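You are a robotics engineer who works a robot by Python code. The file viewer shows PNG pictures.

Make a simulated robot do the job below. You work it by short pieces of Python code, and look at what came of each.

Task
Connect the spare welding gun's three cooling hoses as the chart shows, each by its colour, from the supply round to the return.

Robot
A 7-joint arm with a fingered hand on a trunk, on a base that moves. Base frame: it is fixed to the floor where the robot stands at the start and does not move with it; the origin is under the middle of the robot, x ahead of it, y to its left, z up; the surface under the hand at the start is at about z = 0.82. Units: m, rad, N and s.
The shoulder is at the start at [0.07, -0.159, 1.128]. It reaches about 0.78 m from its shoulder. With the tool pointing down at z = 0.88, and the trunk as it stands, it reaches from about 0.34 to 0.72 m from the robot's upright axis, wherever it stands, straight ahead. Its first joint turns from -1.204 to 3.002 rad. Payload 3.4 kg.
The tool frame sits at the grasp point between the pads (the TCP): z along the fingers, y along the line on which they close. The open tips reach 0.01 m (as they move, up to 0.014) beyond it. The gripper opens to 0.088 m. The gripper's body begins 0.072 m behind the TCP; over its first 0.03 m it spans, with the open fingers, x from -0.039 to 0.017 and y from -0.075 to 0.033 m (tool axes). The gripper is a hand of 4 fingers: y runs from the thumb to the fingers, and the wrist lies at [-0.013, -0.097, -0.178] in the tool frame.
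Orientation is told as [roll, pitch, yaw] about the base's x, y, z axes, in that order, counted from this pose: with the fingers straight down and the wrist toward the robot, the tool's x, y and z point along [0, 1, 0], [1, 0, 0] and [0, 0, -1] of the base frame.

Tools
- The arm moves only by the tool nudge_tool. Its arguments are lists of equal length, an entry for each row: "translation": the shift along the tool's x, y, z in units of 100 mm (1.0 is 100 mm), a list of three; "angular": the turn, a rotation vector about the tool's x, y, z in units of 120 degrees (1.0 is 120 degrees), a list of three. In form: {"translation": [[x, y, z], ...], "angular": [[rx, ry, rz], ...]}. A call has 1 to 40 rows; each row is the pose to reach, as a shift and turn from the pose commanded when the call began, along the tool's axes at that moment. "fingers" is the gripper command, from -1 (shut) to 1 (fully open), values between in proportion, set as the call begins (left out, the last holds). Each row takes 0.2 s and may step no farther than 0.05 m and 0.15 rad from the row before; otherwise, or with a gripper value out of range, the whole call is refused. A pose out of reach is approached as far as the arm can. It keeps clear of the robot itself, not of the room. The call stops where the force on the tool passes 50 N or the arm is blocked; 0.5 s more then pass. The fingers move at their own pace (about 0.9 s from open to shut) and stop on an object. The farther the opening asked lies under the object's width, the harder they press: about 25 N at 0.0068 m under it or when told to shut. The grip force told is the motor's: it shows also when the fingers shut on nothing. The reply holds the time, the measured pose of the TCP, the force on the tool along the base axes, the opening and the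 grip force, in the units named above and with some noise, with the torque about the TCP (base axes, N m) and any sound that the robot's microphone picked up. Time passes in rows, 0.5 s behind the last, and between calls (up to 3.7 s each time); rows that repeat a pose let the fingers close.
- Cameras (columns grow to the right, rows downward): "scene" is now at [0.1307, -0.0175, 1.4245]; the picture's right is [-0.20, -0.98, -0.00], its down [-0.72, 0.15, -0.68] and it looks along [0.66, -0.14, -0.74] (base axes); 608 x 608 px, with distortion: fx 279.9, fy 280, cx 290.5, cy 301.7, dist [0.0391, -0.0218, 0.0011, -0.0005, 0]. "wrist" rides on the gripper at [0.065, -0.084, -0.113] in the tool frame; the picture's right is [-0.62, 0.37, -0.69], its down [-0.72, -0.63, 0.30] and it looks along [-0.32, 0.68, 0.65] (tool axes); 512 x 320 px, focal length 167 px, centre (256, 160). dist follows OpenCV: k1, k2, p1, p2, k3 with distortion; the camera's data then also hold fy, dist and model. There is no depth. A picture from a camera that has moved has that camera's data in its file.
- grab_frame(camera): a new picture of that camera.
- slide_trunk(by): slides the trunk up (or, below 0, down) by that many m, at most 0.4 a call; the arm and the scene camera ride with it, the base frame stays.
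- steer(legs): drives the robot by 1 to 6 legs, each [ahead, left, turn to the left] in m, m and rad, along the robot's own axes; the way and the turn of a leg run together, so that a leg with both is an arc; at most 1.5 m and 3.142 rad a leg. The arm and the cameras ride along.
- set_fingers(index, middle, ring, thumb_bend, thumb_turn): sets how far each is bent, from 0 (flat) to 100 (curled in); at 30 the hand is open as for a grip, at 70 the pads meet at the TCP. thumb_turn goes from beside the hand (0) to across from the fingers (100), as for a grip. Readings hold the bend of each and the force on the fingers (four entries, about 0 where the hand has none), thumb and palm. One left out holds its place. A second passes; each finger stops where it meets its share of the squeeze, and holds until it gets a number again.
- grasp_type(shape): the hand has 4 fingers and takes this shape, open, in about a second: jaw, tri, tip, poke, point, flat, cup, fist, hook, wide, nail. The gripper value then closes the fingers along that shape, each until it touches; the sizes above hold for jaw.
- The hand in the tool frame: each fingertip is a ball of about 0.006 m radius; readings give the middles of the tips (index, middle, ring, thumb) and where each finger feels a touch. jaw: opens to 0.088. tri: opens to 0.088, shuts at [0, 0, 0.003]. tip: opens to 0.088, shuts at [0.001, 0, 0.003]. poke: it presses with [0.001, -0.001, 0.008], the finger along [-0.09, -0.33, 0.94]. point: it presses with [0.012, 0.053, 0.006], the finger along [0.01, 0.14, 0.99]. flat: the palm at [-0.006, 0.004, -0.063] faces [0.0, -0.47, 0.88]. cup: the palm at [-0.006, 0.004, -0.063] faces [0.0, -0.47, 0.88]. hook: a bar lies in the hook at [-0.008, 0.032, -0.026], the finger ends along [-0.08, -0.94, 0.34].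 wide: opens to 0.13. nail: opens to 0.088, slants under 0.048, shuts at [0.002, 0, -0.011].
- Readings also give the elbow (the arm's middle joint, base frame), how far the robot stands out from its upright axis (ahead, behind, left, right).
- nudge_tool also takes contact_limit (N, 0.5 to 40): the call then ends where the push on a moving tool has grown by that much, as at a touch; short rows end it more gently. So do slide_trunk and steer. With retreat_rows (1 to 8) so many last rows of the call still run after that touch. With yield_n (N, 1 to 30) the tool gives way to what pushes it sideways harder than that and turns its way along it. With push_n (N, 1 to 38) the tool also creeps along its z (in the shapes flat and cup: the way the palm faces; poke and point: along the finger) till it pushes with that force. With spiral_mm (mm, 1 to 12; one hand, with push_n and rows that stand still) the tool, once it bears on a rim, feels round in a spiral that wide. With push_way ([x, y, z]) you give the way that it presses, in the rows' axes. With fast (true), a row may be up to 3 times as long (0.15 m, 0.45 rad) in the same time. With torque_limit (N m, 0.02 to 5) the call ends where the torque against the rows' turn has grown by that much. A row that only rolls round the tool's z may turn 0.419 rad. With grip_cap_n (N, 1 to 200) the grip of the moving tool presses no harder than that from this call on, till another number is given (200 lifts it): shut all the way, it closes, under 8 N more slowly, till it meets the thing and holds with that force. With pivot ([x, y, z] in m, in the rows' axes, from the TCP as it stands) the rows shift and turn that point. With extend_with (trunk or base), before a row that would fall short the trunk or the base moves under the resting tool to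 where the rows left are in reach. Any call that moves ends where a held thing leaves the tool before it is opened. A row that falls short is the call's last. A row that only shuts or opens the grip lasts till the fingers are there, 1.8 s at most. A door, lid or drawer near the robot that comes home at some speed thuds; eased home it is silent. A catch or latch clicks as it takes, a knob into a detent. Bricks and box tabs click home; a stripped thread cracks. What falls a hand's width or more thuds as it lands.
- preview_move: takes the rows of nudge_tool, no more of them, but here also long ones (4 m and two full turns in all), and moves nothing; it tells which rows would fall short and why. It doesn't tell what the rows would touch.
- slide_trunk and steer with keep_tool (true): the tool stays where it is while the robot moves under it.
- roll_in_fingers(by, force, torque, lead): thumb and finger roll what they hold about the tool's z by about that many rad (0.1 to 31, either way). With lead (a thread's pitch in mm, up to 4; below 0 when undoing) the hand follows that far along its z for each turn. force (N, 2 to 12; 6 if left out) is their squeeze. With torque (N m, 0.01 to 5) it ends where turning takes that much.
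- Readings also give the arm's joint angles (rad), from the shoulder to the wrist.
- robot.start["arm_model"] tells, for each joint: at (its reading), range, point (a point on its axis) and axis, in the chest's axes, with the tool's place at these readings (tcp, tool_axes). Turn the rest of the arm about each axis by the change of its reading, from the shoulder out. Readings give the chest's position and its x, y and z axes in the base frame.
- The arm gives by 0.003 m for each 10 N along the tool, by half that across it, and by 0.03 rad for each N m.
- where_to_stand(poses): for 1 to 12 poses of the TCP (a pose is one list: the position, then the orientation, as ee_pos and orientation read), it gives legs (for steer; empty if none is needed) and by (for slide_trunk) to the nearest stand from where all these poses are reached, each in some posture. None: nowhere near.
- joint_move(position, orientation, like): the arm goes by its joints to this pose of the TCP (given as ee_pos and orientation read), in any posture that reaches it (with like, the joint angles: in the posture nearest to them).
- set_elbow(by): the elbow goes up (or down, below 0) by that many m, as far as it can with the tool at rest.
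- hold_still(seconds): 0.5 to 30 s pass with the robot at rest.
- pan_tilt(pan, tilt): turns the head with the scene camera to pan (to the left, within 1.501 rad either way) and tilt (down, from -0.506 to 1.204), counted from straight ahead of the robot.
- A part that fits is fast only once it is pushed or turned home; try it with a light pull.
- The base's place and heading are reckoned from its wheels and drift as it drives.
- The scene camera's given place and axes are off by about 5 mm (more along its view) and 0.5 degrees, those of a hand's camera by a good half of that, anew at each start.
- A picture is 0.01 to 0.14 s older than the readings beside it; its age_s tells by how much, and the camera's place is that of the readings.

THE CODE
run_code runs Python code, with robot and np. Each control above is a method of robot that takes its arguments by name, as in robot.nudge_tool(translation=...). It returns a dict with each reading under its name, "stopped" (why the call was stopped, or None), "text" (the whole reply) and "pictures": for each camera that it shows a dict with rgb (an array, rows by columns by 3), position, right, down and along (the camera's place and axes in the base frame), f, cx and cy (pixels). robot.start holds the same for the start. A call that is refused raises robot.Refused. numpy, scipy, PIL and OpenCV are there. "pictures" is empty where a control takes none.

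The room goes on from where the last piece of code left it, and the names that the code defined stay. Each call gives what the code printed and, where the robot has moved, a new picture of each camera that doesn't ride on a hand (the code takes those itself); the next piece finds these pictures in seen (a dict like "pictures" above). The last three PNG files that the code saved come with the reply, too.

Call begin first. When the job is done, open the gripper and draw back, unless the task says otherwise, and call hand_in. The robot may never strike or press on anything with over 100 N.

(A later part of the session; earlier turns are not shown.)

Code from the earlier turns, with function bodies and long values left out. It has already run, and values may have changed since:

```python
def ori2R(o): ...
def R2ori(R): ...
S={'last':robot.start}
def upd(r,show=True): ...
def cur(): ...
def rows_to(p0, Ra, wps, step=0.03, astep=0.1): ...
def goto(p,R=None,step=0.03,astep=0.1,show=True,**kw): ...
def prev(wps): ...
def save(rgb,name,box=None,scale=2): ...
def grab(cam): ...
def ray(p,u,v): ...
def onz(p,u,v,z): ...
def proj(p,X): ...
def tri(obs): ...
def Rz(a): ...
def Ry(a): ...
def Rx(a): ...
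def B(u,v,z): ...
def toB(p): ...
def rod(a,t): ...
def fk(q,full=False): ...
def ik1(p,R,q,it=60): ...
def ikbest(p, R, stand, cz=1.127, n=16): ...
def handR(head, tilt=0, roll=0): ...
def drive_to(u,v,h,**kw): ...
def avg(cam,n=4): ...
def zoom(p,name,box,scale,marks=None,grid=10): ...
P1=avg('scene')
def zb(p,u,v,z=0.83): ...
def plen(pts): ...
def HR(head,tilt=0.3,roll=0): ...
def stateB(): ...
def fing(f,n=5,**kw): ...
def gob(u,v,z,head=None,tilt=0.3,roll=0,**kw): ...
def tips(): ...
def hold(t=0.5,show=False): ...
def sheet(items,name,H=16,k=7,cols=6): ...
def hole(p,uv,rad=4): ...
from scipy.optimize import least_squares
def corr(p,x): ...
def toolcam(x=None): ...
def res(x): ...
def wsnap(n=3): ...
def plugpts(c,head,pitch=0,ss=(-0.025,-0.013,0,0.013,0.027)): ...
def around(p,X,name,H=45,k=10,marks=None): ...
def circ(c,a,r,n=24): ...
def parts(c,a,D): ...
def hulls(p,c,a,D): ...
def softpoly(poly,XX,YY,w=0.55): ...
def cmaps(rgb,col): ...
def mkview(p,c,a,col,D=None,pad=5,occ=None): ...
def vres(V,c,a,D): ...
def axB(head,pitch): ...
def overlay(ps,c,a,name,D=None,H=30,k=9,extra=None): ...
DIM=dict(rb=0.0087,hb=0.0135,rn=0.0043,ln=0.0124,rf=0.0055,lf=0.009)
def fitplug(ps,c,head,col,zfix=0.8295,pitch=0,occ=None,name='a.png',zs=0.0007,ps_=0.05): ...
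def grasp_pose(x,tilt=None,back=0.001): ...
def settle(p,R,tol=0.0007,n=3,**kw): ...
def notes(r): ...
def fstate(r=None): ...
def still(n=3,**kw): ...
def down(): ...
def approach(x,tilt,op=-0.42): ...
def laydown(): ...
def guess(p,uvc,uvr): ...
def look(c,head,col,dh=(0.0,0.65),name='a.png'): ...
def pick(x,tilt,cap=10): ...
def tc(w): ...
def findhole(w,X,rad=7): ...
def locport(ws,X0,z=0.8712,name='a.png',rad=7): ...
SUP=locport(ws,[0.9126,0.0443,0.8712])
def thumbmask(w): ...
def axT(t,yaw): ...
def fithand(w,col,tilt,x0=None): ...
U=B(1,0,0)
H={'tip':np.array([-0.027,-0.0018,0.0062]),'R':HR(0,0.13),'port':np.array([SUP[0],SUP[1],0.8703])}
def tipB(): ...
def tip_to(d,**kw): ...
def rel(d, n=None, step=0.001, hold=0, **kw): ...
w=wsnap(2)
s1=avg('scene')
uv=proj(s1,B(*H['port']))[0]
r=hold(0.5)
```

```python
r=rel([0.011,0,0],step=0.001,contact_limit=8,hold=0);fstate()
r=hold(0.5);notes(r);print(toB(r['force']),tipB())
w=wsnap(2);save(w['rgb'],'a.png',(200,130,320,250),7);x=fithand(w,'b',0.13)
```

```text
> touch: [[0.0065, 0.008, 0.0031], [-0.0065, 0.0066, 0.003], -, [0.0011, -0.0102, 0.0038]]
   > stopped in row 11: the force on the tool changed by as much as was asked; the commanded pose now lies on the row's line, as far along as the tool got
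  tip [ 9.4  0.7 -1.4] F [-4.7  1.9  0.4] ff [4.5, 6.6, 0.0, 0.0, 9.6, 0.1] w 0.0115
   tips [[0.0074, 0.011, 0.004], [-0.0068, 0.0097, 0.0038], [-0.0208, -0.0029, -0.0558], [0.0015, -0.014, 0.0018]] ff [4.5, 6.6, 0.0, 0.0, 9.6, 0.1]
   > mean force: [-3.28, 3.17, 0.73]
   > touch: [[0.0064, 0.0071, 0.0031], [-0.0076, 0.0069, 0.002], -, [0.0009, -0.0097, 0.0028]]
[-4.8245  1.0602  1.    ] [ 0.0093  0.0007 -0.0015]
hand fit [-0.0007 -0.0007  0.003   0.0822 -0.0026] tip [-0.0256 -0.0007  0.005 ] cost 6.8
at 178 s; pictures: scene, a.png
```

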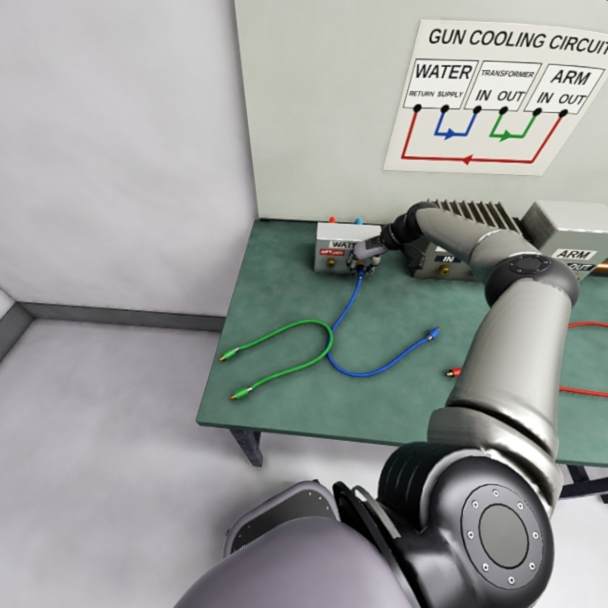

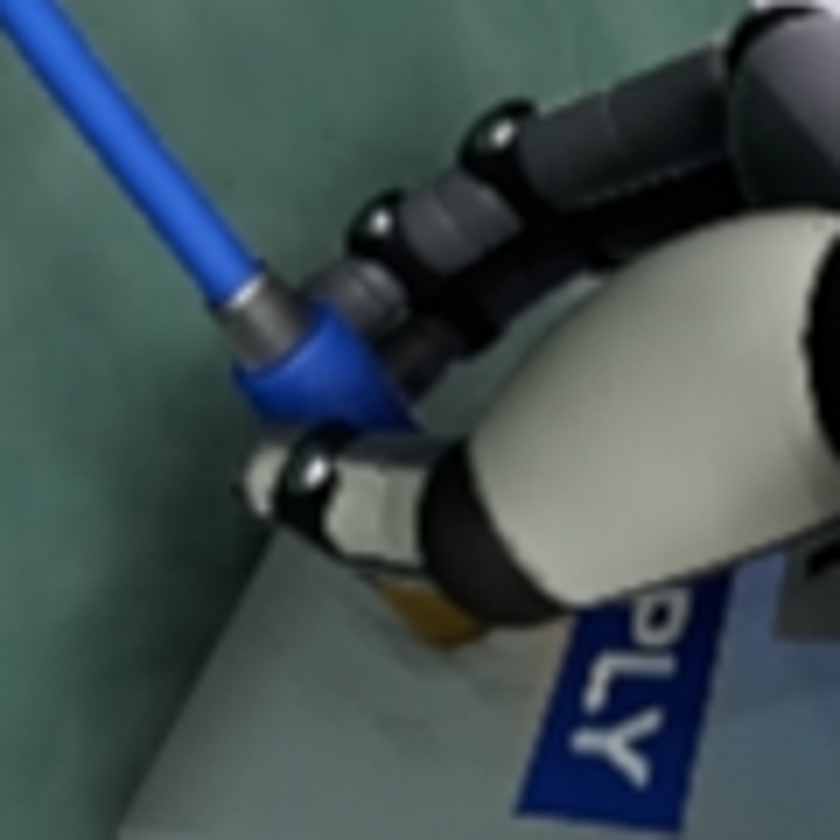

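```python
def wayU(s=1): return (cur()[1].T@U*s).tolist()
r=rel([0,0,0],n=2,grip_cap_n=14,fingers=-1)
r=rel([0.007,0.0005,0.0007],step=0.0007,contact_limit=10);fstate()
r=hold(0.5);notes(r);print(toB(r['force']),tipB())
w=wsnap(2);save(w['rgb'],'a.png',(200,130,320,250),7);x=fithand(w,'b',0.13)
```

```text
> mean force: [-3.19, 2.88, 0.64]
   > touch: [[0.0085, 0.0065, 0.0031], [-0.0063, 0.0077, 0.0026], -, [0.0002, -0.0101, 0.0022]]
  tip [ 9.3  0.3 -1.6] F [-4.7  1.9  0.3] ff [5.7, 8.1, 0.0, 0.0, 12.6, 0.1] w 0.0109
   > touch: [[0.0076, 0.0071, 0.0033], [-0.0062, 0.0063, 0.0024], -, [0.0022, -0.0086, 0.0024]]
  tip [11.2  1.4 -1.4] F [-13.4   1.9  -0.6] ff [6.3, 7.9, 0.1, 0.1, 12.4, 0.1] w 0.011
   tips [[0.008, 0.0112, 0.004], [-0.0064, 0.0103, 0.0045], [-0.0208, -0.0029, -0.0558], [0.0022, -0.0125, 0.002]] ff [6.3, 7.9, 0.1, 0.1, 12.4, 0.1]
   > mean force: [-12.0, 6.75, 0.02]
   > touch: [[0.0085, 0.0083, 0.0031], [-0.0066, 0.0069, 0.0036], -, [0.0012, -0.0084, 0.0025]]
[-13.4587   3.0072  -0.4   ] [ 0.0113  0.0014 -0.0014]
hand fit [ 0.0008 -0.0002  0.003   0.1217 -0.0026] tip [-0.0241 -0.0003  0.006 ] cost 6.8
at 181 s; pictures: scene, a.png
```

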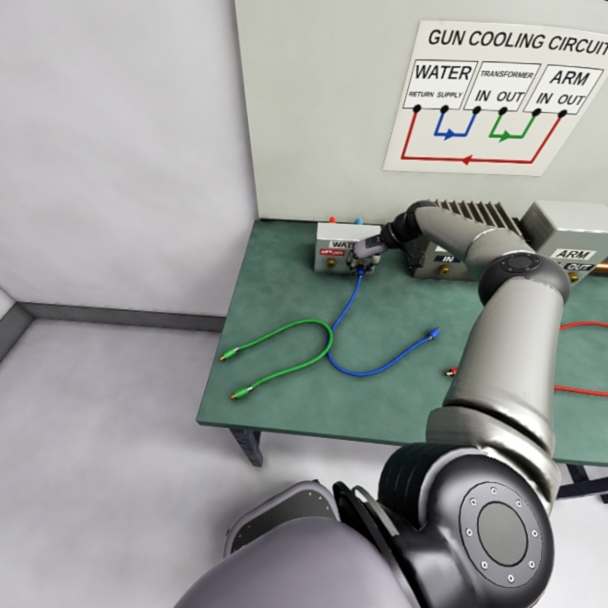

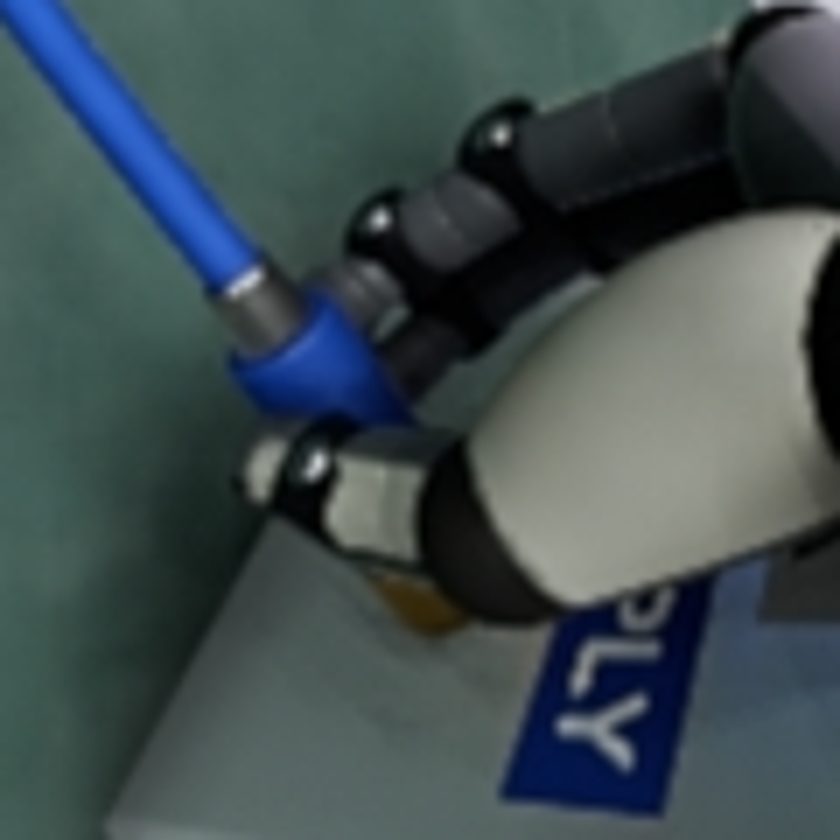

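```python
r=rel([0,0.0012,0],n=2,hold=2,grip_cap_n=17,fingers=-1)
r=rel([0.004,0.0005,0.0],step=0.0005,contact_limit=8);fstate()
r=hold(0.5);notes(r);print(toB(r['force']),tipB())
w=wsnap(2);save(w['rgb'],'a.png',(200,130,320,250),7);x=fithand(w,'b',0.13)
```

```text
> mean force: [-12.71, 5.51, -1.15]
   > touch: [[0.0071, 0.0075, 0.0033], [-0.0075, 0.007, 0.0024], -, [0.0019, -0.0103, 0.0033]]
  tip [11.9  1.7 -0.2] F [-14.3   0.9  -0.8] ff [7.5, 8.5, 0.0, 0.0, 15.7, 0.1] w 0.0104
   > touch: [[0.0084, 0.0065, 0.0027], [-0.007, 0.0059, 0.0031], -, [0.005, -0.0095, 0.0021]]
  tip [16.3  1.3 -0.4] F [-14.9  -0.1  -0.3] ff [7.7, 7.9, 0.0, 0.0, 16.9, 0.0] w 0.0108
   tips [[0.0087, 0.0111, 0.003], [-0.0068, 0.0104, 0.0034], [-0.0208, -0.0029, -0.0558], [0.0052, -0.0132, 0.0017]] ff [7.7, 7.9, 0.0, 0.0, 16.9, 0.0]
   > mean force: [-15.27, 4.69, -0.07]
   > touch: [[0.0088, 0.0076, 0.0022], [-0.0074, 0.0056, 0.0033], -, [0.0043, -0.0098, 0.0022]]
[-16.3142  -0.3284   0.7   ] [ 0.0165  0.0014 -0.0003]
hand fit [ 0.0039 -0.0001  0.003   0.1131 -0.0032] tip [-0.0209 -0.0002  0.0058] cost 6.3
at 185 s; pictures: scene, a.png
```

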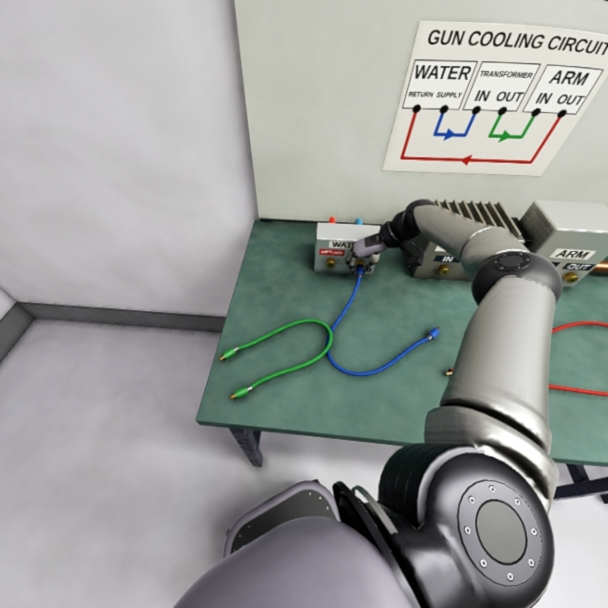

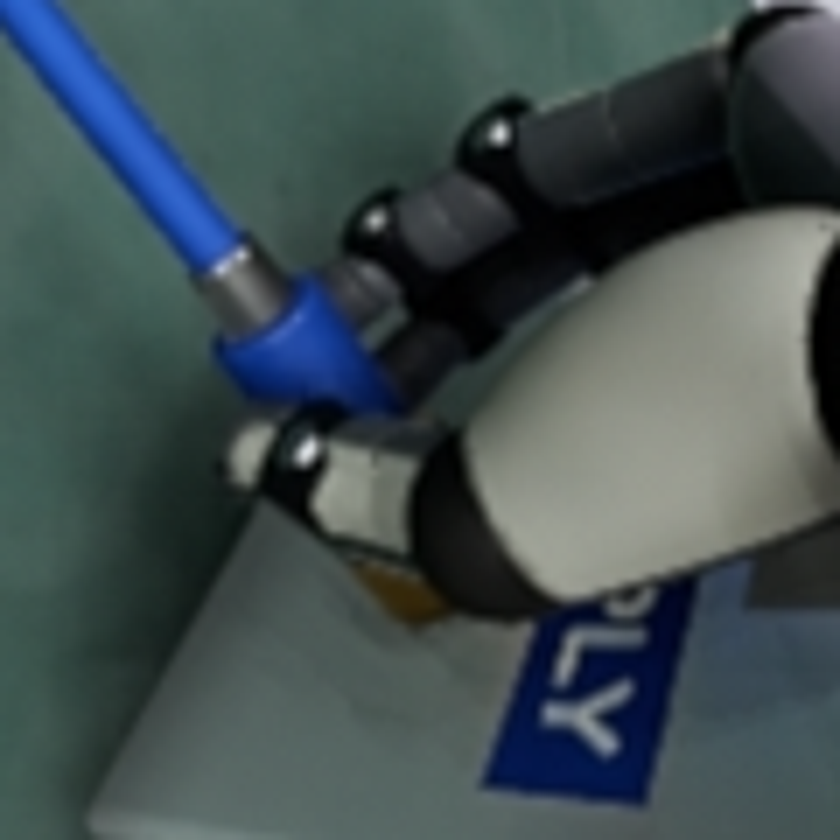

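```python
r=rel([0,0,0],n=3,grip_cap_n=25,fingers=-1)
r=rel([0.003,0.0,0.0],step=0.0005,contact_limit=10);fstate()
r=hold(0.5);notes(r);print(toB(r['force']),tipB())
w=wsnap(2);save(w['rgb'],'a.png',(200,130,320,250),7);x=fithand(w,'b',0.13,x)
```

```text
> mean force: [-15.61, 5.45, -0.46]
   > touch: [[0.005, 0.0075, 0.0013], [-0.0042, 0.0059, 0.0021], -, [0.006, -0.01, 0.0023]]
  tip [18.1  2.3 -0.9] F [-12.4  -0.3   0.2] ff [12.7, 12.8, 0.0, 0.0, 25.1, 0.1] w 0.0092
   > touch: [[0.0088, 0.0058, 0.0036], [-0.0091, 0.0064, 0.0058], -, [0.0061, -0.0099, 0.0023]]
  tip [18.2  2.  -0.6] F [-16.1  -0.5   0.1] ff [14.7, 23.7, 0.1, 0.0, 25.5, 0.0] w 0.0081
   tips [[0.009, 0.0095, 0.0028], [-0.007, 0.009, 0.003], [-0.0208, -0.0029, -0.0558], [0.0065, -0.0142, 0.0015]] ff [14.7, 23.7, 0.1, 0.0, 25.5, 0.0]
   > mean force: [-16.99, 5.42, 0.33]
   > touch: [[0.0057, 0.0066, 0.0031], [-0.0086, 0.007, 0.0051], -, [0.0063, -0.0101, 0.0022]]
[-18.1221  -0.0099  -0.3   ] [ 0.0179  0.0023 -0.0007]
hand fit [ 0.0051 -0.0004  0.003   0.1146 -0.0031] tip [-0.0198 -0.0005  0.0059] cost 6.1
at 188 s; pictures: scene, a.png
```

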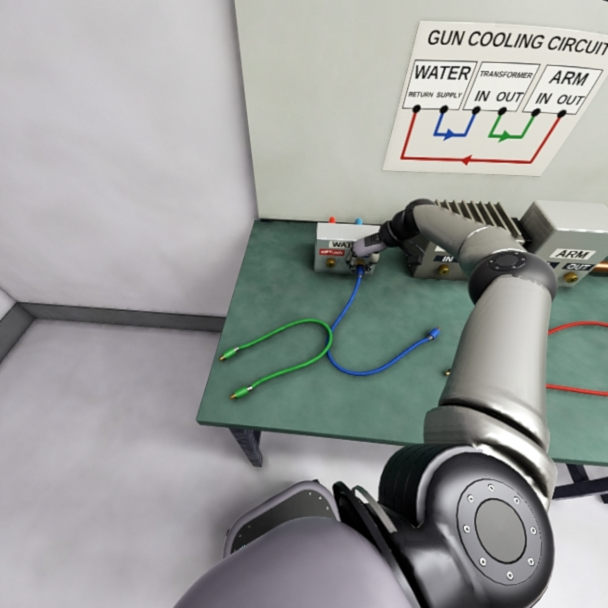

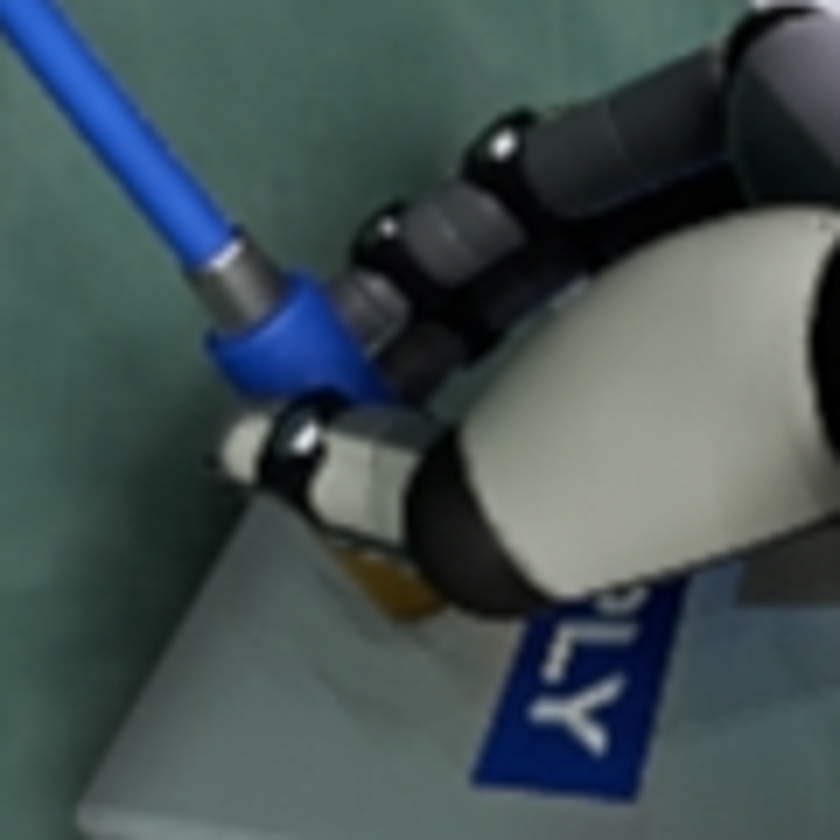

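```python
print(S['last']['text'])
r=rel([-0.003,0,0],n=3,hold=2,grip_cap_n=12,fingers=-1)
for i in range(4):
    r=rel([-0.002,0,0],n=2,hold=2)
    w=wsnap(1);x=fithand(w,'b',0.13,x)
    if toB(r['force'])[0]>4:break
save(w['rgb'],'a.png',(200,130,320,250),7)
```

```text
clock: 188.1
ee_pos: [0.8674, -0.2549, 0.8726]
orientation: [-0.118, 0.001, 1.246]
force: [-17.1, 6.0, -0.3]
mean force: [-16.99, 5.42, 0.33]
ft_torque: [0.02, 0.07, 0.18]
gripper_width: 0.0089
grip_force: 25.1
shape: tri
bend: [67.0, 68.0, 100.0, 63.0, 98.0]
finger forces: [12.3, 21.3, 0.0, 0.0, 23.6, 0.0]
fingertips: [[0.0063, 0.0098, 0.0034], [-0.007, 0.009, 0.003], [-0.0208, -0.0029, -0.0558], [0.0057, -0.0133, 0.0019]]
touch: [[0.0057, 0.0066, 0.0031], [-0.0086, 0.007, 0.0051], -, [0.0063, -0.0101, 0.0022]]
joint angles: [1.796, 1.089, 0.813, 0.874, -0.415, -1.093, -1.705]
elbow: [0.5566, -0.2792, 1.1346]
trunk travel left (down, up): [-0.745, 0.095]
robot x, y, heading: [0.261, 0.0634, 0.201]
stands out: [0.567, 0.247, 0.266, 0.574]
chest position: [0.26, 0.0631, 1.123]
chest axes: [[0.9791, 0.2032, 0.0026], [-0.2032, 0.9791, 0.0], [-0.0026, -0.0006, 1.0]]
head pan, tilt: [-0.449, 0.899]
   > mean force: [-10.36, 3.92, 1.55]
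   > touch: [[0.006, 0.0058, 0.0026], [-0.0079, 0.0073, 0.0026], -, [0.0073, -0.0097, 0.0018]]
  tip [18.3  2.5 -0.6] F [-11.5  -0.2   1. ] ff [6.9, 9.5, 0.0, 0.1, 12.7, 0.0] w 0.011
   > mean force: [-5.96, 1.68, 0.76]
   > touch: [[0.0068, 0.0065, 0.0031], [-0.0084, 0.0066, 0.0038], -, [0.0069, -0.0098, 0.0023]]
  tip [18.1  2.3 -0.4] F [-6.  -0.6  1.3] ff [6.4, 8.6, 0.1, 0.0, 12.6, 0.0] w 0.0106
hand fit [ 0.0053 -0.0007  0.003   0.1266 -0.0034] tip [-0.0195 -0.0007  0.0061] cost 7.1
   > mean force: [-2.72, 0.3, 1.83]
   > touch: [[0.0059, 0.0055, 0.0033], [-0.007, 0.0058, 0.0026], -, [0.0057, -0.0098, 0.0021]]
  tip [17.5  2.4 -0.6] F [-2.1 -0.7  1.7] ff [6.8, 6.8, 0.0, 0.0, 12.6, 0.1] w 0.0111
hand fit [ 0.0044 -0.0005  0.003   0.1141 -0.003 ] tip [-0.0204 -0.0006  0.0058] cost 6.2
   > mean force: [1.25, -1.07, 1.23]
   > touch: [[0.0069, 0.0058, 0.003], [-0.0082, 0.0067, 0.0023], -, [0.0066, -0.0093, 0.0021]]
  tip [17.1  3.4 -1.2] F [ 2.7 -0.7  1.7] ff [6.6, 6.5, 0.1, 0.0, 12.0, 0.0] w 0.0104
hand fit [ 0.0044 -0.0008  0.003   0.1188 -0.0033] tip [-0.0204 -0.0009  0.006 ] cost 5.7
   > mean force: [5.54, -2.95, 1.67]
   > touch: [[0.0074, 0.0062, 0.0032], [-0.0064, 0.0063, 0.0022], -, [0.006, -0.0114, 0.0032]]
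  tip [16.1  3.   0.2] F [ 6.7 -0.3  1.9] ff [6.6, 5.2, 0.1, 0.0, 12.5, 0.1] w 0.0107
hand fit [ 0.0035 -0.0011  0.003   0.1066 -0.003 ] tip [-0.0214 -0.0012  0.0057] cost 5.8
at 193 s; pictures: scene, a.png
```

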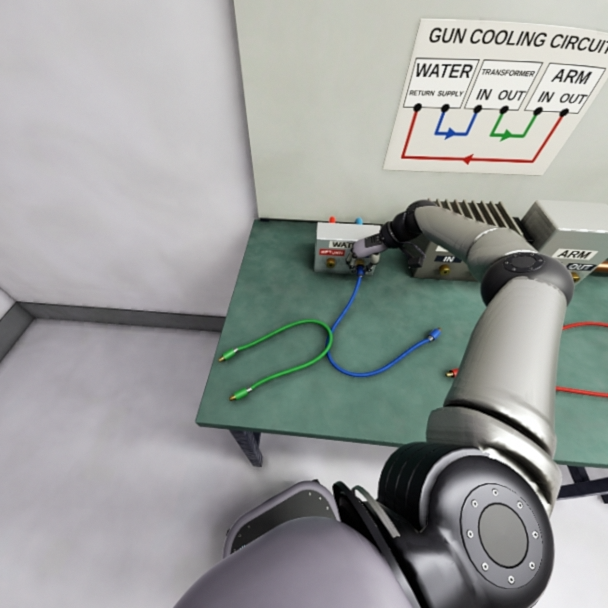

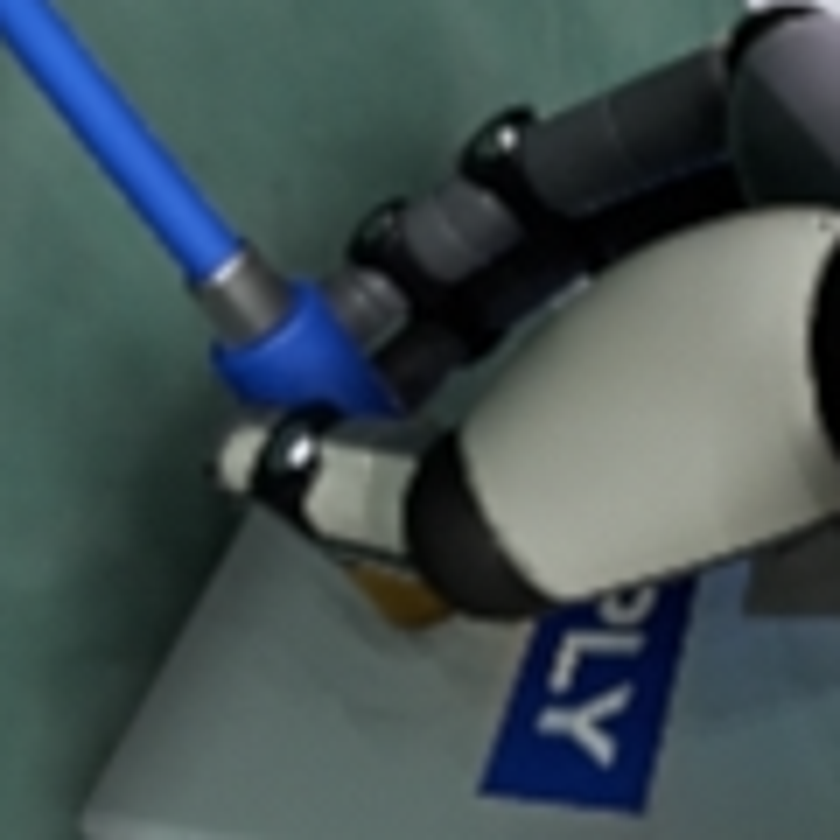

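```python
r=rel([0.003,0,0.0003],n=2,hold=1)
r=fing(-0.42,n=4)
r=rel([-0.015,0,0.045],step=0.008)
gob(0.885,0.06,0.925,0.55,0.25,show=False);hold();w1=wsnap()
gob(0.895,0.075,0.92,0.8,0.25,show=False);hold();w2=wsnap()
around(w1,B(*H['port']),'a.png',H=45,k=9);around(w2,B(*H['port']),'b.png',H=45,k=9)
```

```text
> touch: [[0.007, 0.0062, 0.0028], [-0.008, 0.0057, 0.0023], -, [0.0058, -0.0109, 0.0018]]
  tip [16.1  2.7  0.8] F [ 1.4 -1.5  0.5] ff [6.2, 5.7, 0.0, 0.0, 12.2, 0.0] w 0.0107
t 195.6 stop None pos [0.8659, -0.2535, 0.8739] ori [-0.122, 0.001, 1.238] F [-0.2, 0.7, -0.5] T [0.01, 0.01, 0.02] w 0.0253 gf 0.1
   > mean force: [0.32, -0.34, 0.05]
  tip [ 0.7  2.  44.2] F [-0.2 -0.2 -0.6] ff [0.1, 0.0, 0.0, 0.1, 0.1, 0.0] w 0.0253
at 201 s; pictures: scene, a.png, b.png
```

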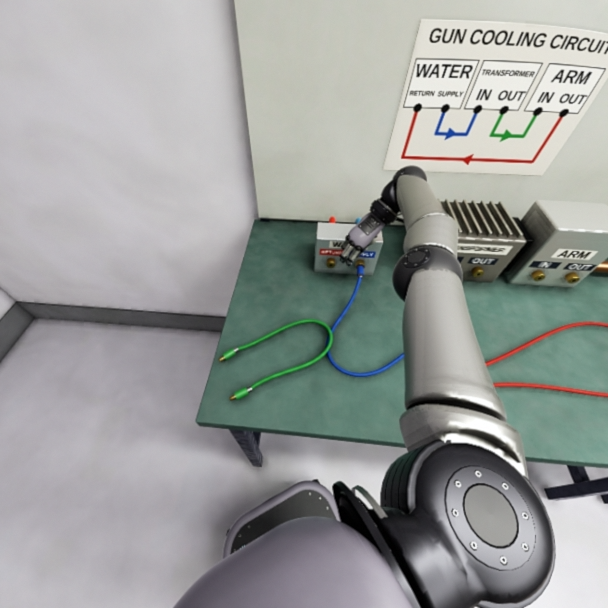

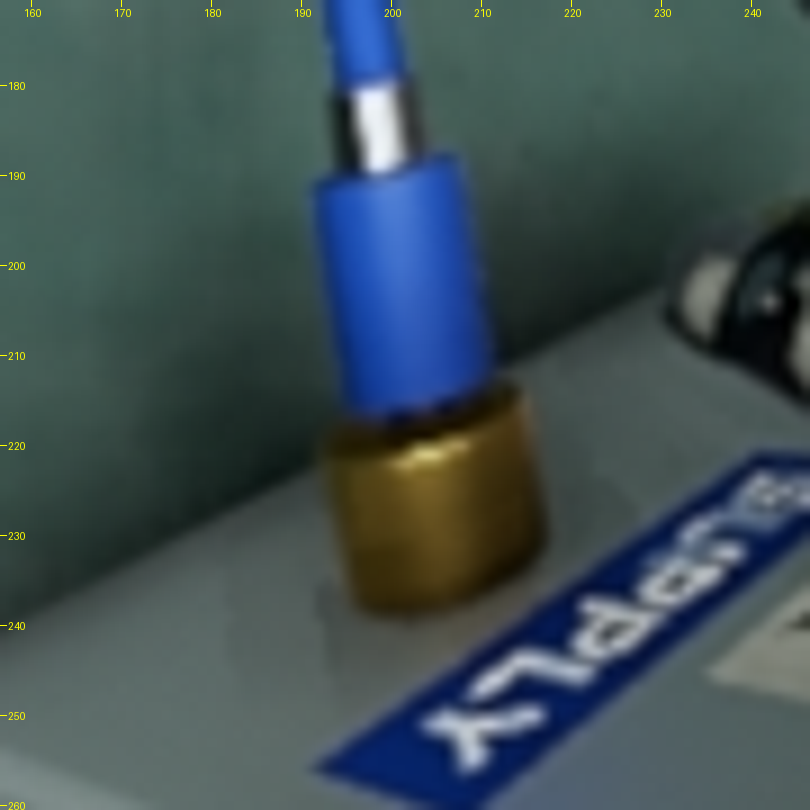

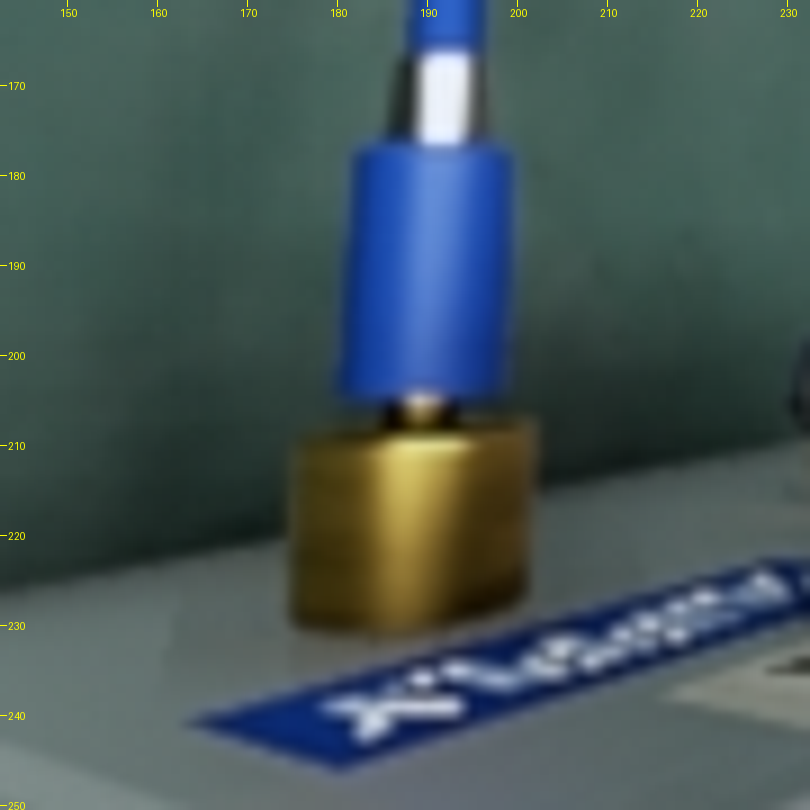

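```python
def fitin(ws,port,col,name='a.png',d0=0.016):
    x=np.r_[port[0]-d0,port[1],port[2],0,0]
    for pad in (6,4):
        Vs=[mkview(p,B(*x[:3]),axB(*x[3:5]),col,pad=pad) for p in ws]
        def f(x):
            out=[]
            for V in Vs:
                e=vres(V,B(*x[:3]),axB(*x[3:5]),DIM);out.append(e[:len(e)//2])
            return np.concatenate(out+[[(x[2]-0.8712)/0.0005,x[3]/0.05,x[4]/0.05]])
        s=least_squares(f,x,x_scale=[.001]*3+[.05]*2);x=s.x
    print('seated plug',x,'barrel centre to mouth mm',round((port[0]-x[0])*1000,1))
    if name: overlay(ws,B(*x[:3]),axB(*x[3:5]),name)
    return x
xs_=fitin([w1,w2],SUP,'b')
gob(0.875,0.045,0.92,0,0.13,show=False)
c=np.array([xs_[0],xs_[1],0.8703])
R=HR(0,0.13);p=B(*c)-R@np.array([-0.005,-0.001,0.002])
goto(p+[0,0,0.025],R,show=False);settle(p+[0,0,0.02],R,n=1);goto(p,R,step=0.004,contact_limit=3);settle(p,R,n=1)
r=still(6,fingers=-1,grip_cap_n=22);fstate()
w=wsnap(2);save(w['rgb'],'b.png',(200,130,320,250),7);x=fithand(w,'b',0.13,np.array([-0.005,-0.001,0.003,0.13,0]))
H['tip']=x[:3]+axT(*x[3:])*0.025;print(tipB())
```

```text
seated plug [ 0.8967  0.0448  0.8713 -0.0139 -0.0259] barrel centre to mouth mm 15.8
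settled err [-0.0005 -0.0009  0.0008] 0.001
t 207.1 stop None pos [0.8573, -0.2521, 0.8702] ori [-0.129, 0.003, 1.232] F [-0.3, 0.0, -0.3] T [0.03, -0.01, 0.0] w 0.0253 gf 0.2
settled err [-0.001  -0.0015 -0.0001] 0.009
t 210.0 stop None pos [0.8542, -0.2525, 0.8725] ori [-0.128, -0.009, 1.241] F [-1.5, 1.9, -0.5] T [0.03, 0.01, 0.01] w 0.0103 gf 21.9
   > mean force: [-0.71, 0.47, -0.07]
   > touch: [[0.006, 0.0089, 0.0034], [-0.0078, 0.0079, 0.0022], -, [-0.0006, -0.0087, 0.0025]]
   tips [[0.0072, 0.0114, 0.0049], [-0.0083, 0.0115, 0.0025], [-0.0214, -0.0034, -0.0547], [0.0004, -0.0115, 0.002]] ff [10.8, 10.0, 0.1, 0.0, 20.2, 0.0]
hand fit [-0.0071  0.0011  0.003   0.1036 -0.0021] tip [-0.0319  0.0011  0.0056] cost 5.6
[0.0094 0.003  0.0007]
at 210 s; pictures: scene, a.png, b.png
```

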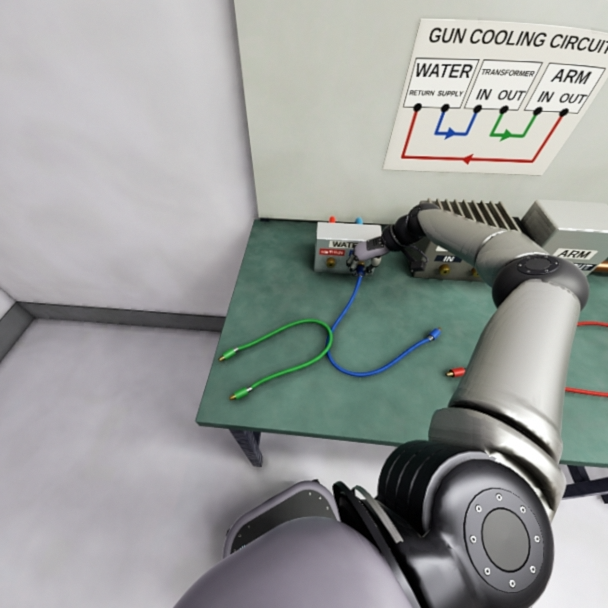

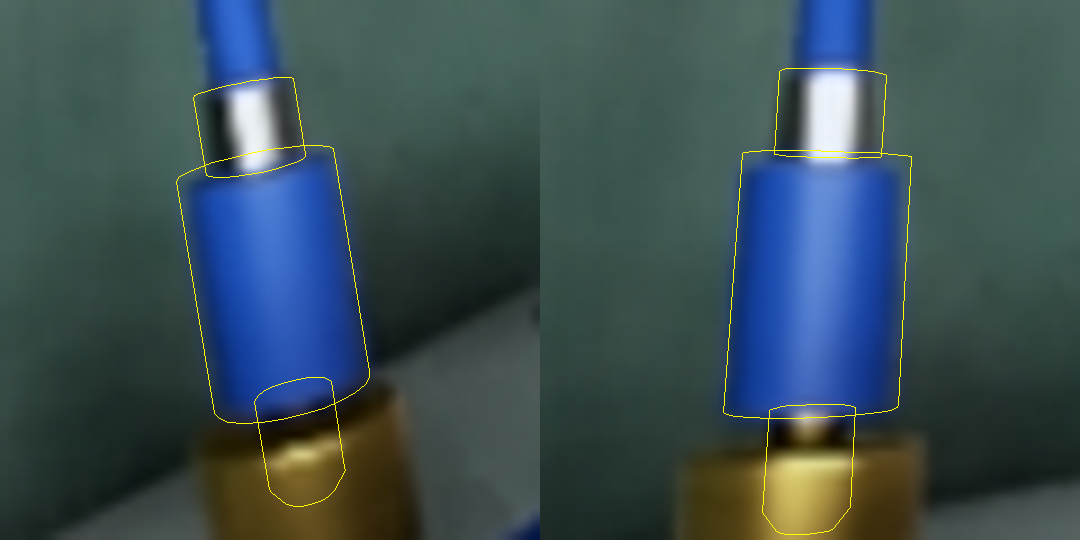

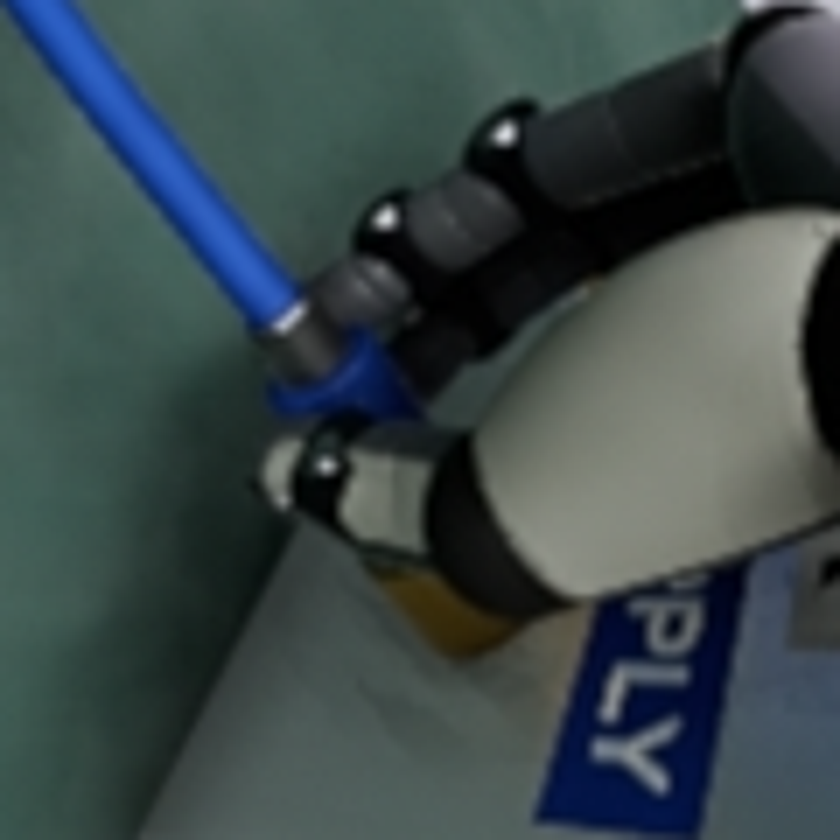

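```python
def depth(col,x):
    w=wsnap(1);x=fithand_q(w,col,x);p,R=cur();c=toB(p+R@x[:3]);print('     barrel x in hand %.1f  gap %.1f'%(x[0]*1000,(H['port'][0]-c[0]-0.013)*1000));return x,w
import io,contextlib
def fithand_q(w,col,x):
    with contextlib.redirect_stdout(io.StringIO()): return fithand(w,col,x[3],x)
r=rel([0.005,0.0005,0],step=0.001,hold=2,grip_cap_n=25,fingers=-1);x,w=depth('b',x)
for i in range(5):
    r=rel([0.002,0.0002,0],step=0.001,hold=2);x,w=depth('b',x)
    if toB(r['force'])[0]<-24 or 'click' in r['text']:break
save(w['rgb'],'b.png',(200,130,320,250),7)
```

```text
> mean force: [-11.04, 3.13, -0.01]
   > touch: [[0.0066, 0.0095, 0.0025], [-0.0079, 0.0089, 0.0033], -, [-0.0003, -0.0073, 0.0024]]
  tip [10.6  2.7  0.4] F [-11.9  -0.4   0. ] ff [15.1, 13.1, 0.0, 0.1, 23.6, 0.1] w 0.0083
     barrel x in hand -6.6  gap 1.9
   > mean force: [-14.68, 4.59, 0.04]
   > touch: [[0.0066, 0.0084, 0.003], [-0.0079, 0.0089, 0.0027], -, [-0.0005, -0.0074, 0.0021]]
  tip [11.1  2.9  0.3] F [-16.5  -0.8   0.4] ff [17.4, 12.7, 0.0, 0.0, 23.5, 0.1] w 0.0082
     barrel x in hand -6.3  gap 1.6
   > mean force: [-17.68, 4.88, 0.41]
   > touch: [[0.007, 0.0096, 0.0047], [-0.0077, 0.0086, 0.0035], -, [0.0009, -0.006, 0.0013]]
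  tip [11.4  2.7  1.2] F [-18.2  -0.6   0.4] ff [19.1, 12.7, 0.0, 0.0, 23.5, 0.0] w 0.008
     barrel x in hand -6.1  gap 1.6
   > mean force: [-21.47, 6.94, -0.32]
   > touch: [[0.0063, 0.01, 0.0042], [-0.0078, 0.009, 0.0024], -, [0.0008, -0.0076, 0.0018]]
  tip [13.3  4.4  0.6] F [-22.8  -0.2  -1.3] ff [20.9, 12.7, 0.0, 0.0, 23.4, 0.0] w 0.008
     barrel x in hand -5.2  gap 0.6
   > mean force: [-24.68, 7.38, 0.08]
   > touch: [[0.0078, 0.0102, 0.0037], [-0.0073, 0.0087, 0.0029], -, [0.0023, -0.0069, 0.0017]]
  tip [13.8  4.3  0.6] F [-26.   -0.9  -1. ] ff [22.5, 12.7, 0.0, 0.1, 23.5, 0.0] w 0.0079
     barrel x in hand -4.9  gap 0.4
at 216 s; pictures: scene, b.png
```

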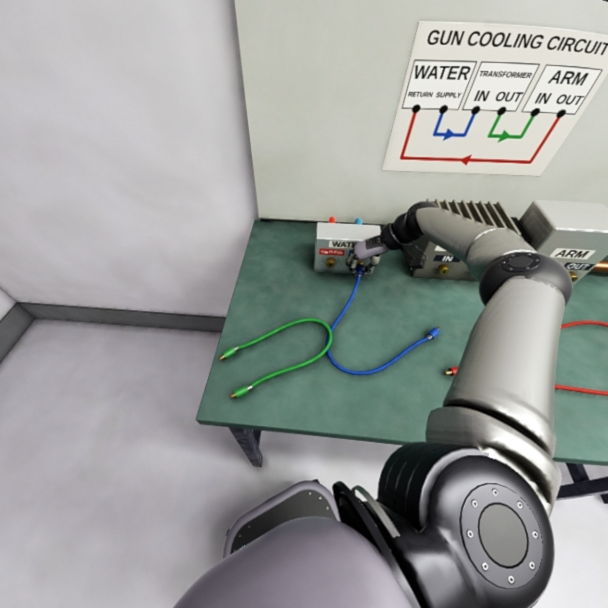

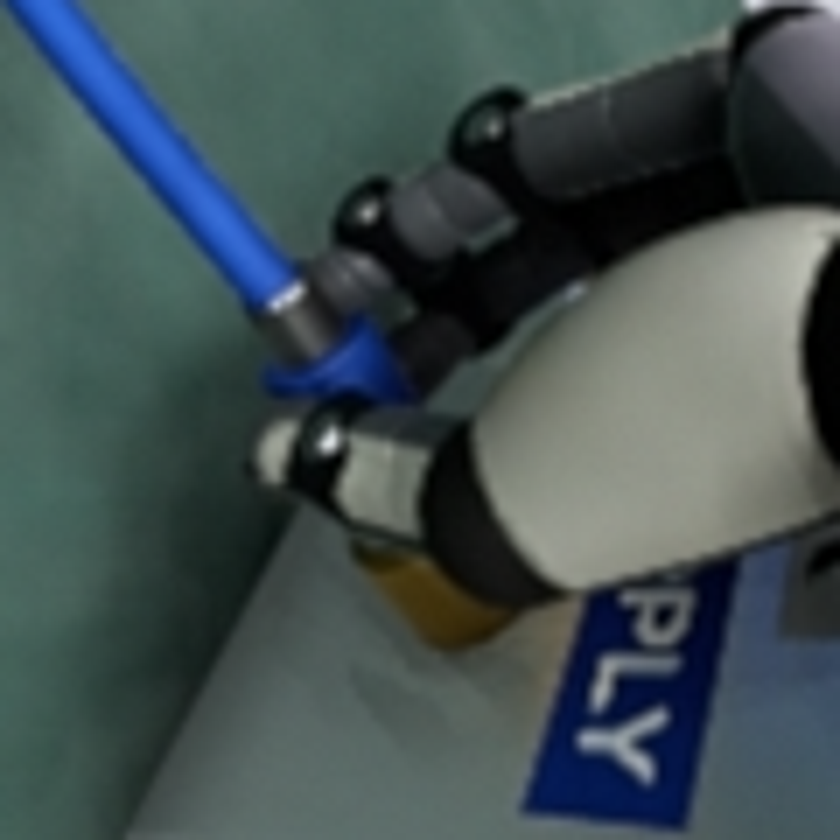

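```python
for i in range(2):
    r=rel([0.0017,0.0,0],step=0.001,hold=2);x,w=depth('b',x)
    if toB(r['force'])[0]<-31 or 'click' in r['text']:break
def unload(col=None,x=None):
    for i in range(6):
        F=toB(S['last']['force'])
        if abs(F[0])<2.5 and i>0:break
        r=rel([F[0]/2200,F[1]/4000,F[2]/4000],step=0.002,hold=2)
unload();x,w=depth('b',x)
r=fing(-0.42,n=4)
r=rel([-0.012,0,0.045],step=0.008)
gob(0.895,0.075,0.92,0.8,0.25,show=False);hold();w3=wsnap()
xs_=fitin([w3],SUP,'b',name=None)
around(w3,B(*H['port']),'a.png',H=45,k=9)
```

```text
> mean force: [-26.49, 7.18, 0.33]
   > touch: [[0.0085, 0.0095, 0.0042], [-0.0073, 0.0088, 0.0037], -, [0.0021, -0.0069, 0.0022]]
  tip [13.2  3.4 -0.2] F [-27.3  -1.2  -0.9] ff [23.1, 12.5, 0.0, 0.1, 23.5, 0.0] w 0.0079
     barrel x in hand -4.6  gap 1.3
   > mean force: [-23.93, 7.47, -0.04]
   > touch: [[0.0094, 0.0107, 0.0029], [-0.0069, 0.0083, 0.0035], -, [0.0053, -0.0075, 0.0019]]
   > heard: snap
  tip [18.3  3.9  1.5] F [-19.7  -1.1  -0.5] ff [11.8, 11.8, 0.1, 0.1, 25.5, 0.1] w 0.008
     barrel x in hand -0.7  gap 0.1
   > mean force: [-4.77, 0.75, 0.53]
   > touch: [[0.0089, 0.01, 0.0035], [-0.0076, 0.0078, 0.0029], -, [0.004, -0.0066, 0.0018]]
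  tip [16.6  3.1  0.9] F [-3.4 -0.   0. ] ff [13.6, 13.4, 0.0, 0.0, 27.5, 0.0] w 0.0085
   > mean force: [-1.4, 0.19, 0.02]
   > touch: [[0.0089, 0.0095, 0.0031], [-0.0079, 0.0077, 0.0033], -, [0.0047, -0.0063, 0.0021]]
  tip [16.3  3.1  0.9] F [-1.5 -0.8  0.5] ff [13.6, 13.5, 0.0, 0.1, 27.4, 0.0] w 0.0085
     barrel x in hand -3.2  gap -0.5
t 222.5 stop None pos [0.861, -0.2542, 0.8724] ori [-0.132, -0.011, 1.234] F [-0.8, -0.2, -0.1] T [0.02, 0.02, 0.04] w 0.0234 gf 0.0
   > mean force: [-0.22, -0.19, 0.0]
  tip [ 5.   5.7 45.4] F [-0.6  0.2 -0.1] ff [0.0, 0.1, 0.0, 0.1, 0.0, 0.0] w 0.0234
seated plug [ 0.8993  0.0451  0.8712 -0.008  -0.0388] barrel centre to mouth mm 13.2
at 227 s; pictures: scene, a.png
```

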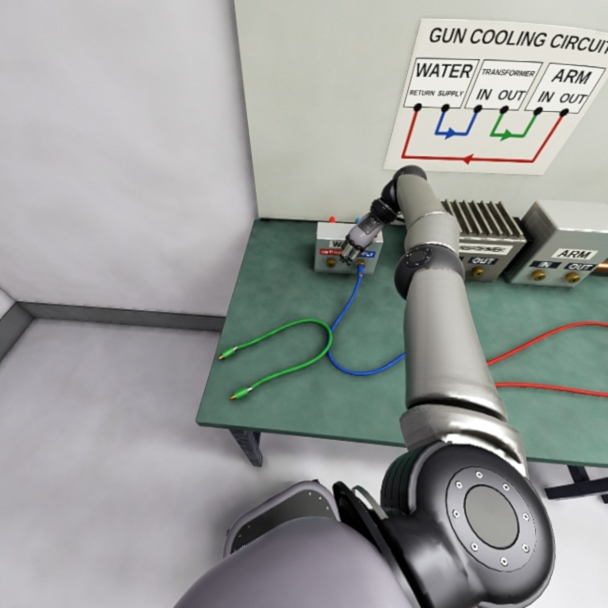

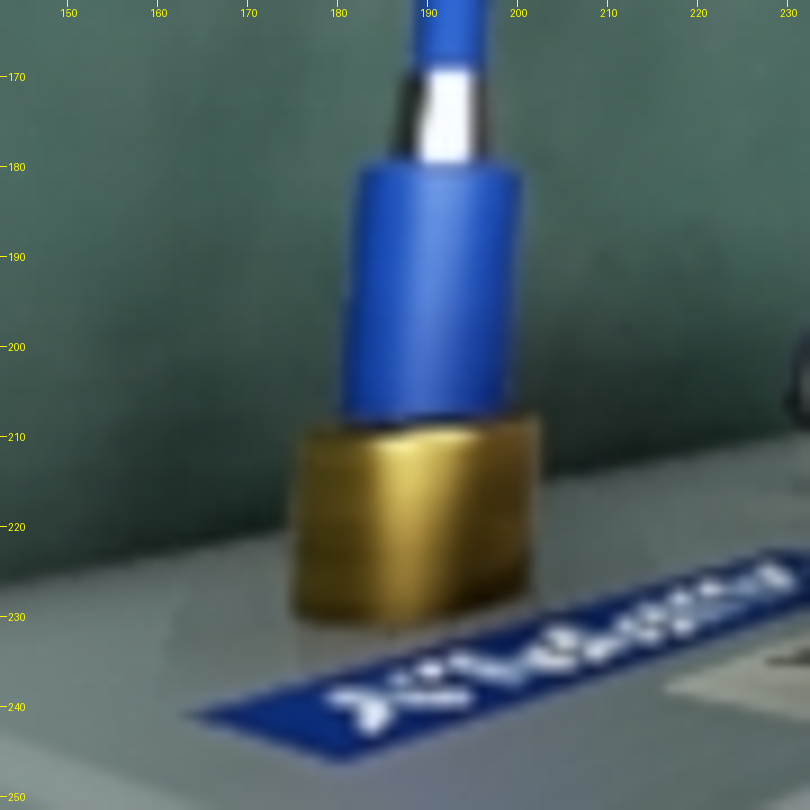

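```python
gob(0.85,0.07,0.97,0.5,0.25,show=False)
gob(0.72,0.10,1.0,0.0,0.25,show=False)
r=drive_to(0.225,-0.03,0.45)
r=upd(robot.pan_tilt(pan=-0.4,tilt=0.9))
s1=avg('scene',2);zoom(s1,'a.png',(130,220,480,440),3.2,grid=20)
```

```text
t 231.9 stop None pos [0.6332, -0.3522, 1.0006] ori [-0.253, 0.001, 1.144] F [-0.1, 0.5, -0.3] T [-0.01, 0.0, -0.02] w 0.0234 gf 0.2
stand [ 0.229 -0.026] 0.455
t 233.0 stop None pos [0.6326, -0.351, 1.0004] ori [-0.253, 0.001, 1.144] F [-0.3, 0.4, 0.2] T [0.01, -0.01, 0.0] w 0.0234 gf 0.0
at 233 s; pictures: scene, a.png
```

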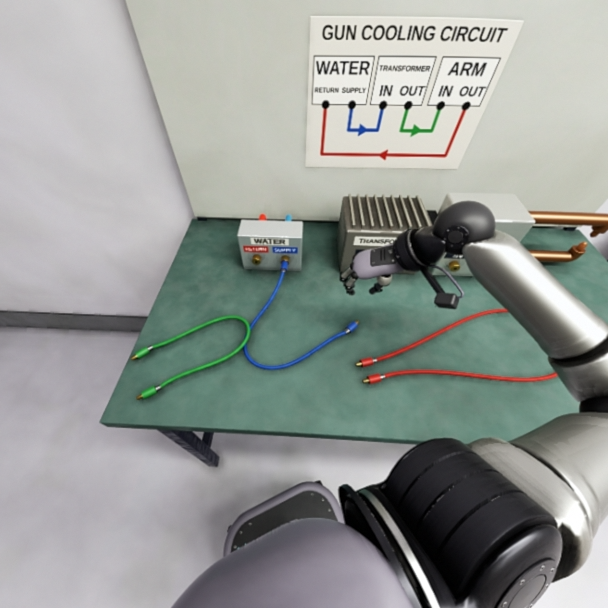

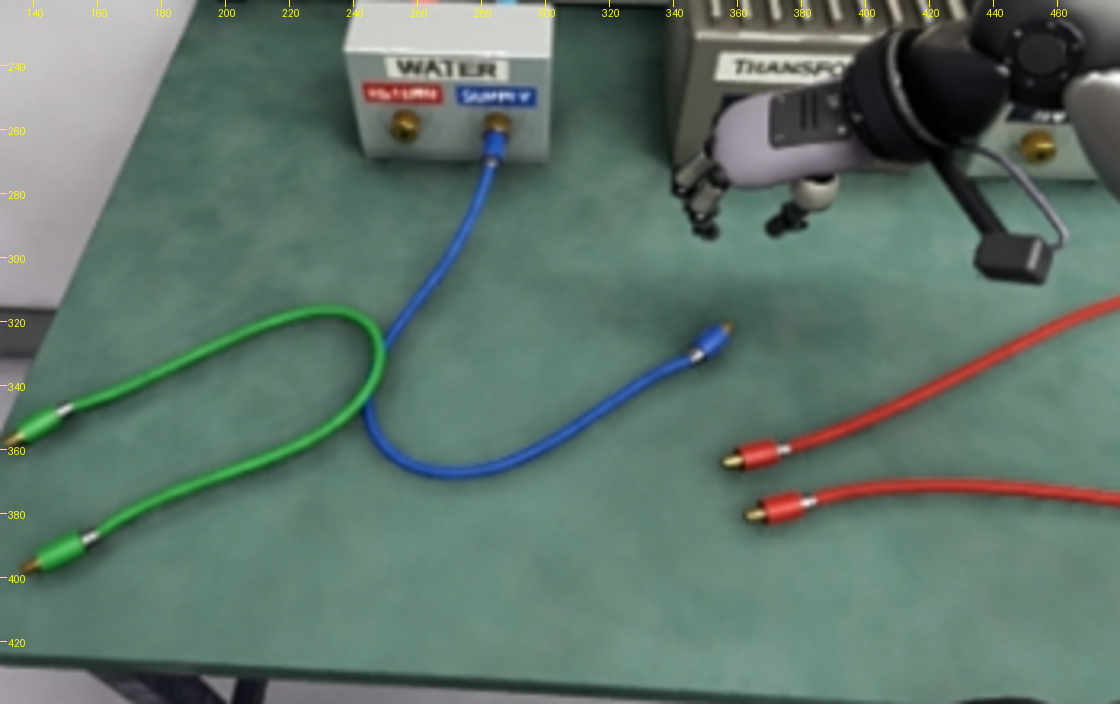

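```python
def onu(p,u_,v_,uu):
    o,d=ray(p,u_,v_);o=toB(o);d=toB(d);return o+d*(uu-o[0])/d[0]
print('tops',onu(P1,372,259,0.941),onu(P1,378,255,0.945),onu(P1,477,248,0.941),onu(P1,267,268,0.939))
c,h=guess(s1,(352.5,326),(347.5,330.5));print(c,h)
gob(c[0]-0.01,c[1]+0.0,0.93,h+0.3,0.2,show=False);hold();w=wsnap(2)
around(w,B(*c),'b.png',H=60,k=6,marks=proj(w,plugpts(c,h)))
```

```text
tops [ 0.941  -0.1181  0.9705] [ 0.945  -0.1326  0.9806] [ 0.941  -0.3785  1.0046] [0.939  0.1653 0.9415]
[ 0.7435 -0.1372  0.829 ] -0.7635349439938227
at 236 s; pictures: scene, b.png
```

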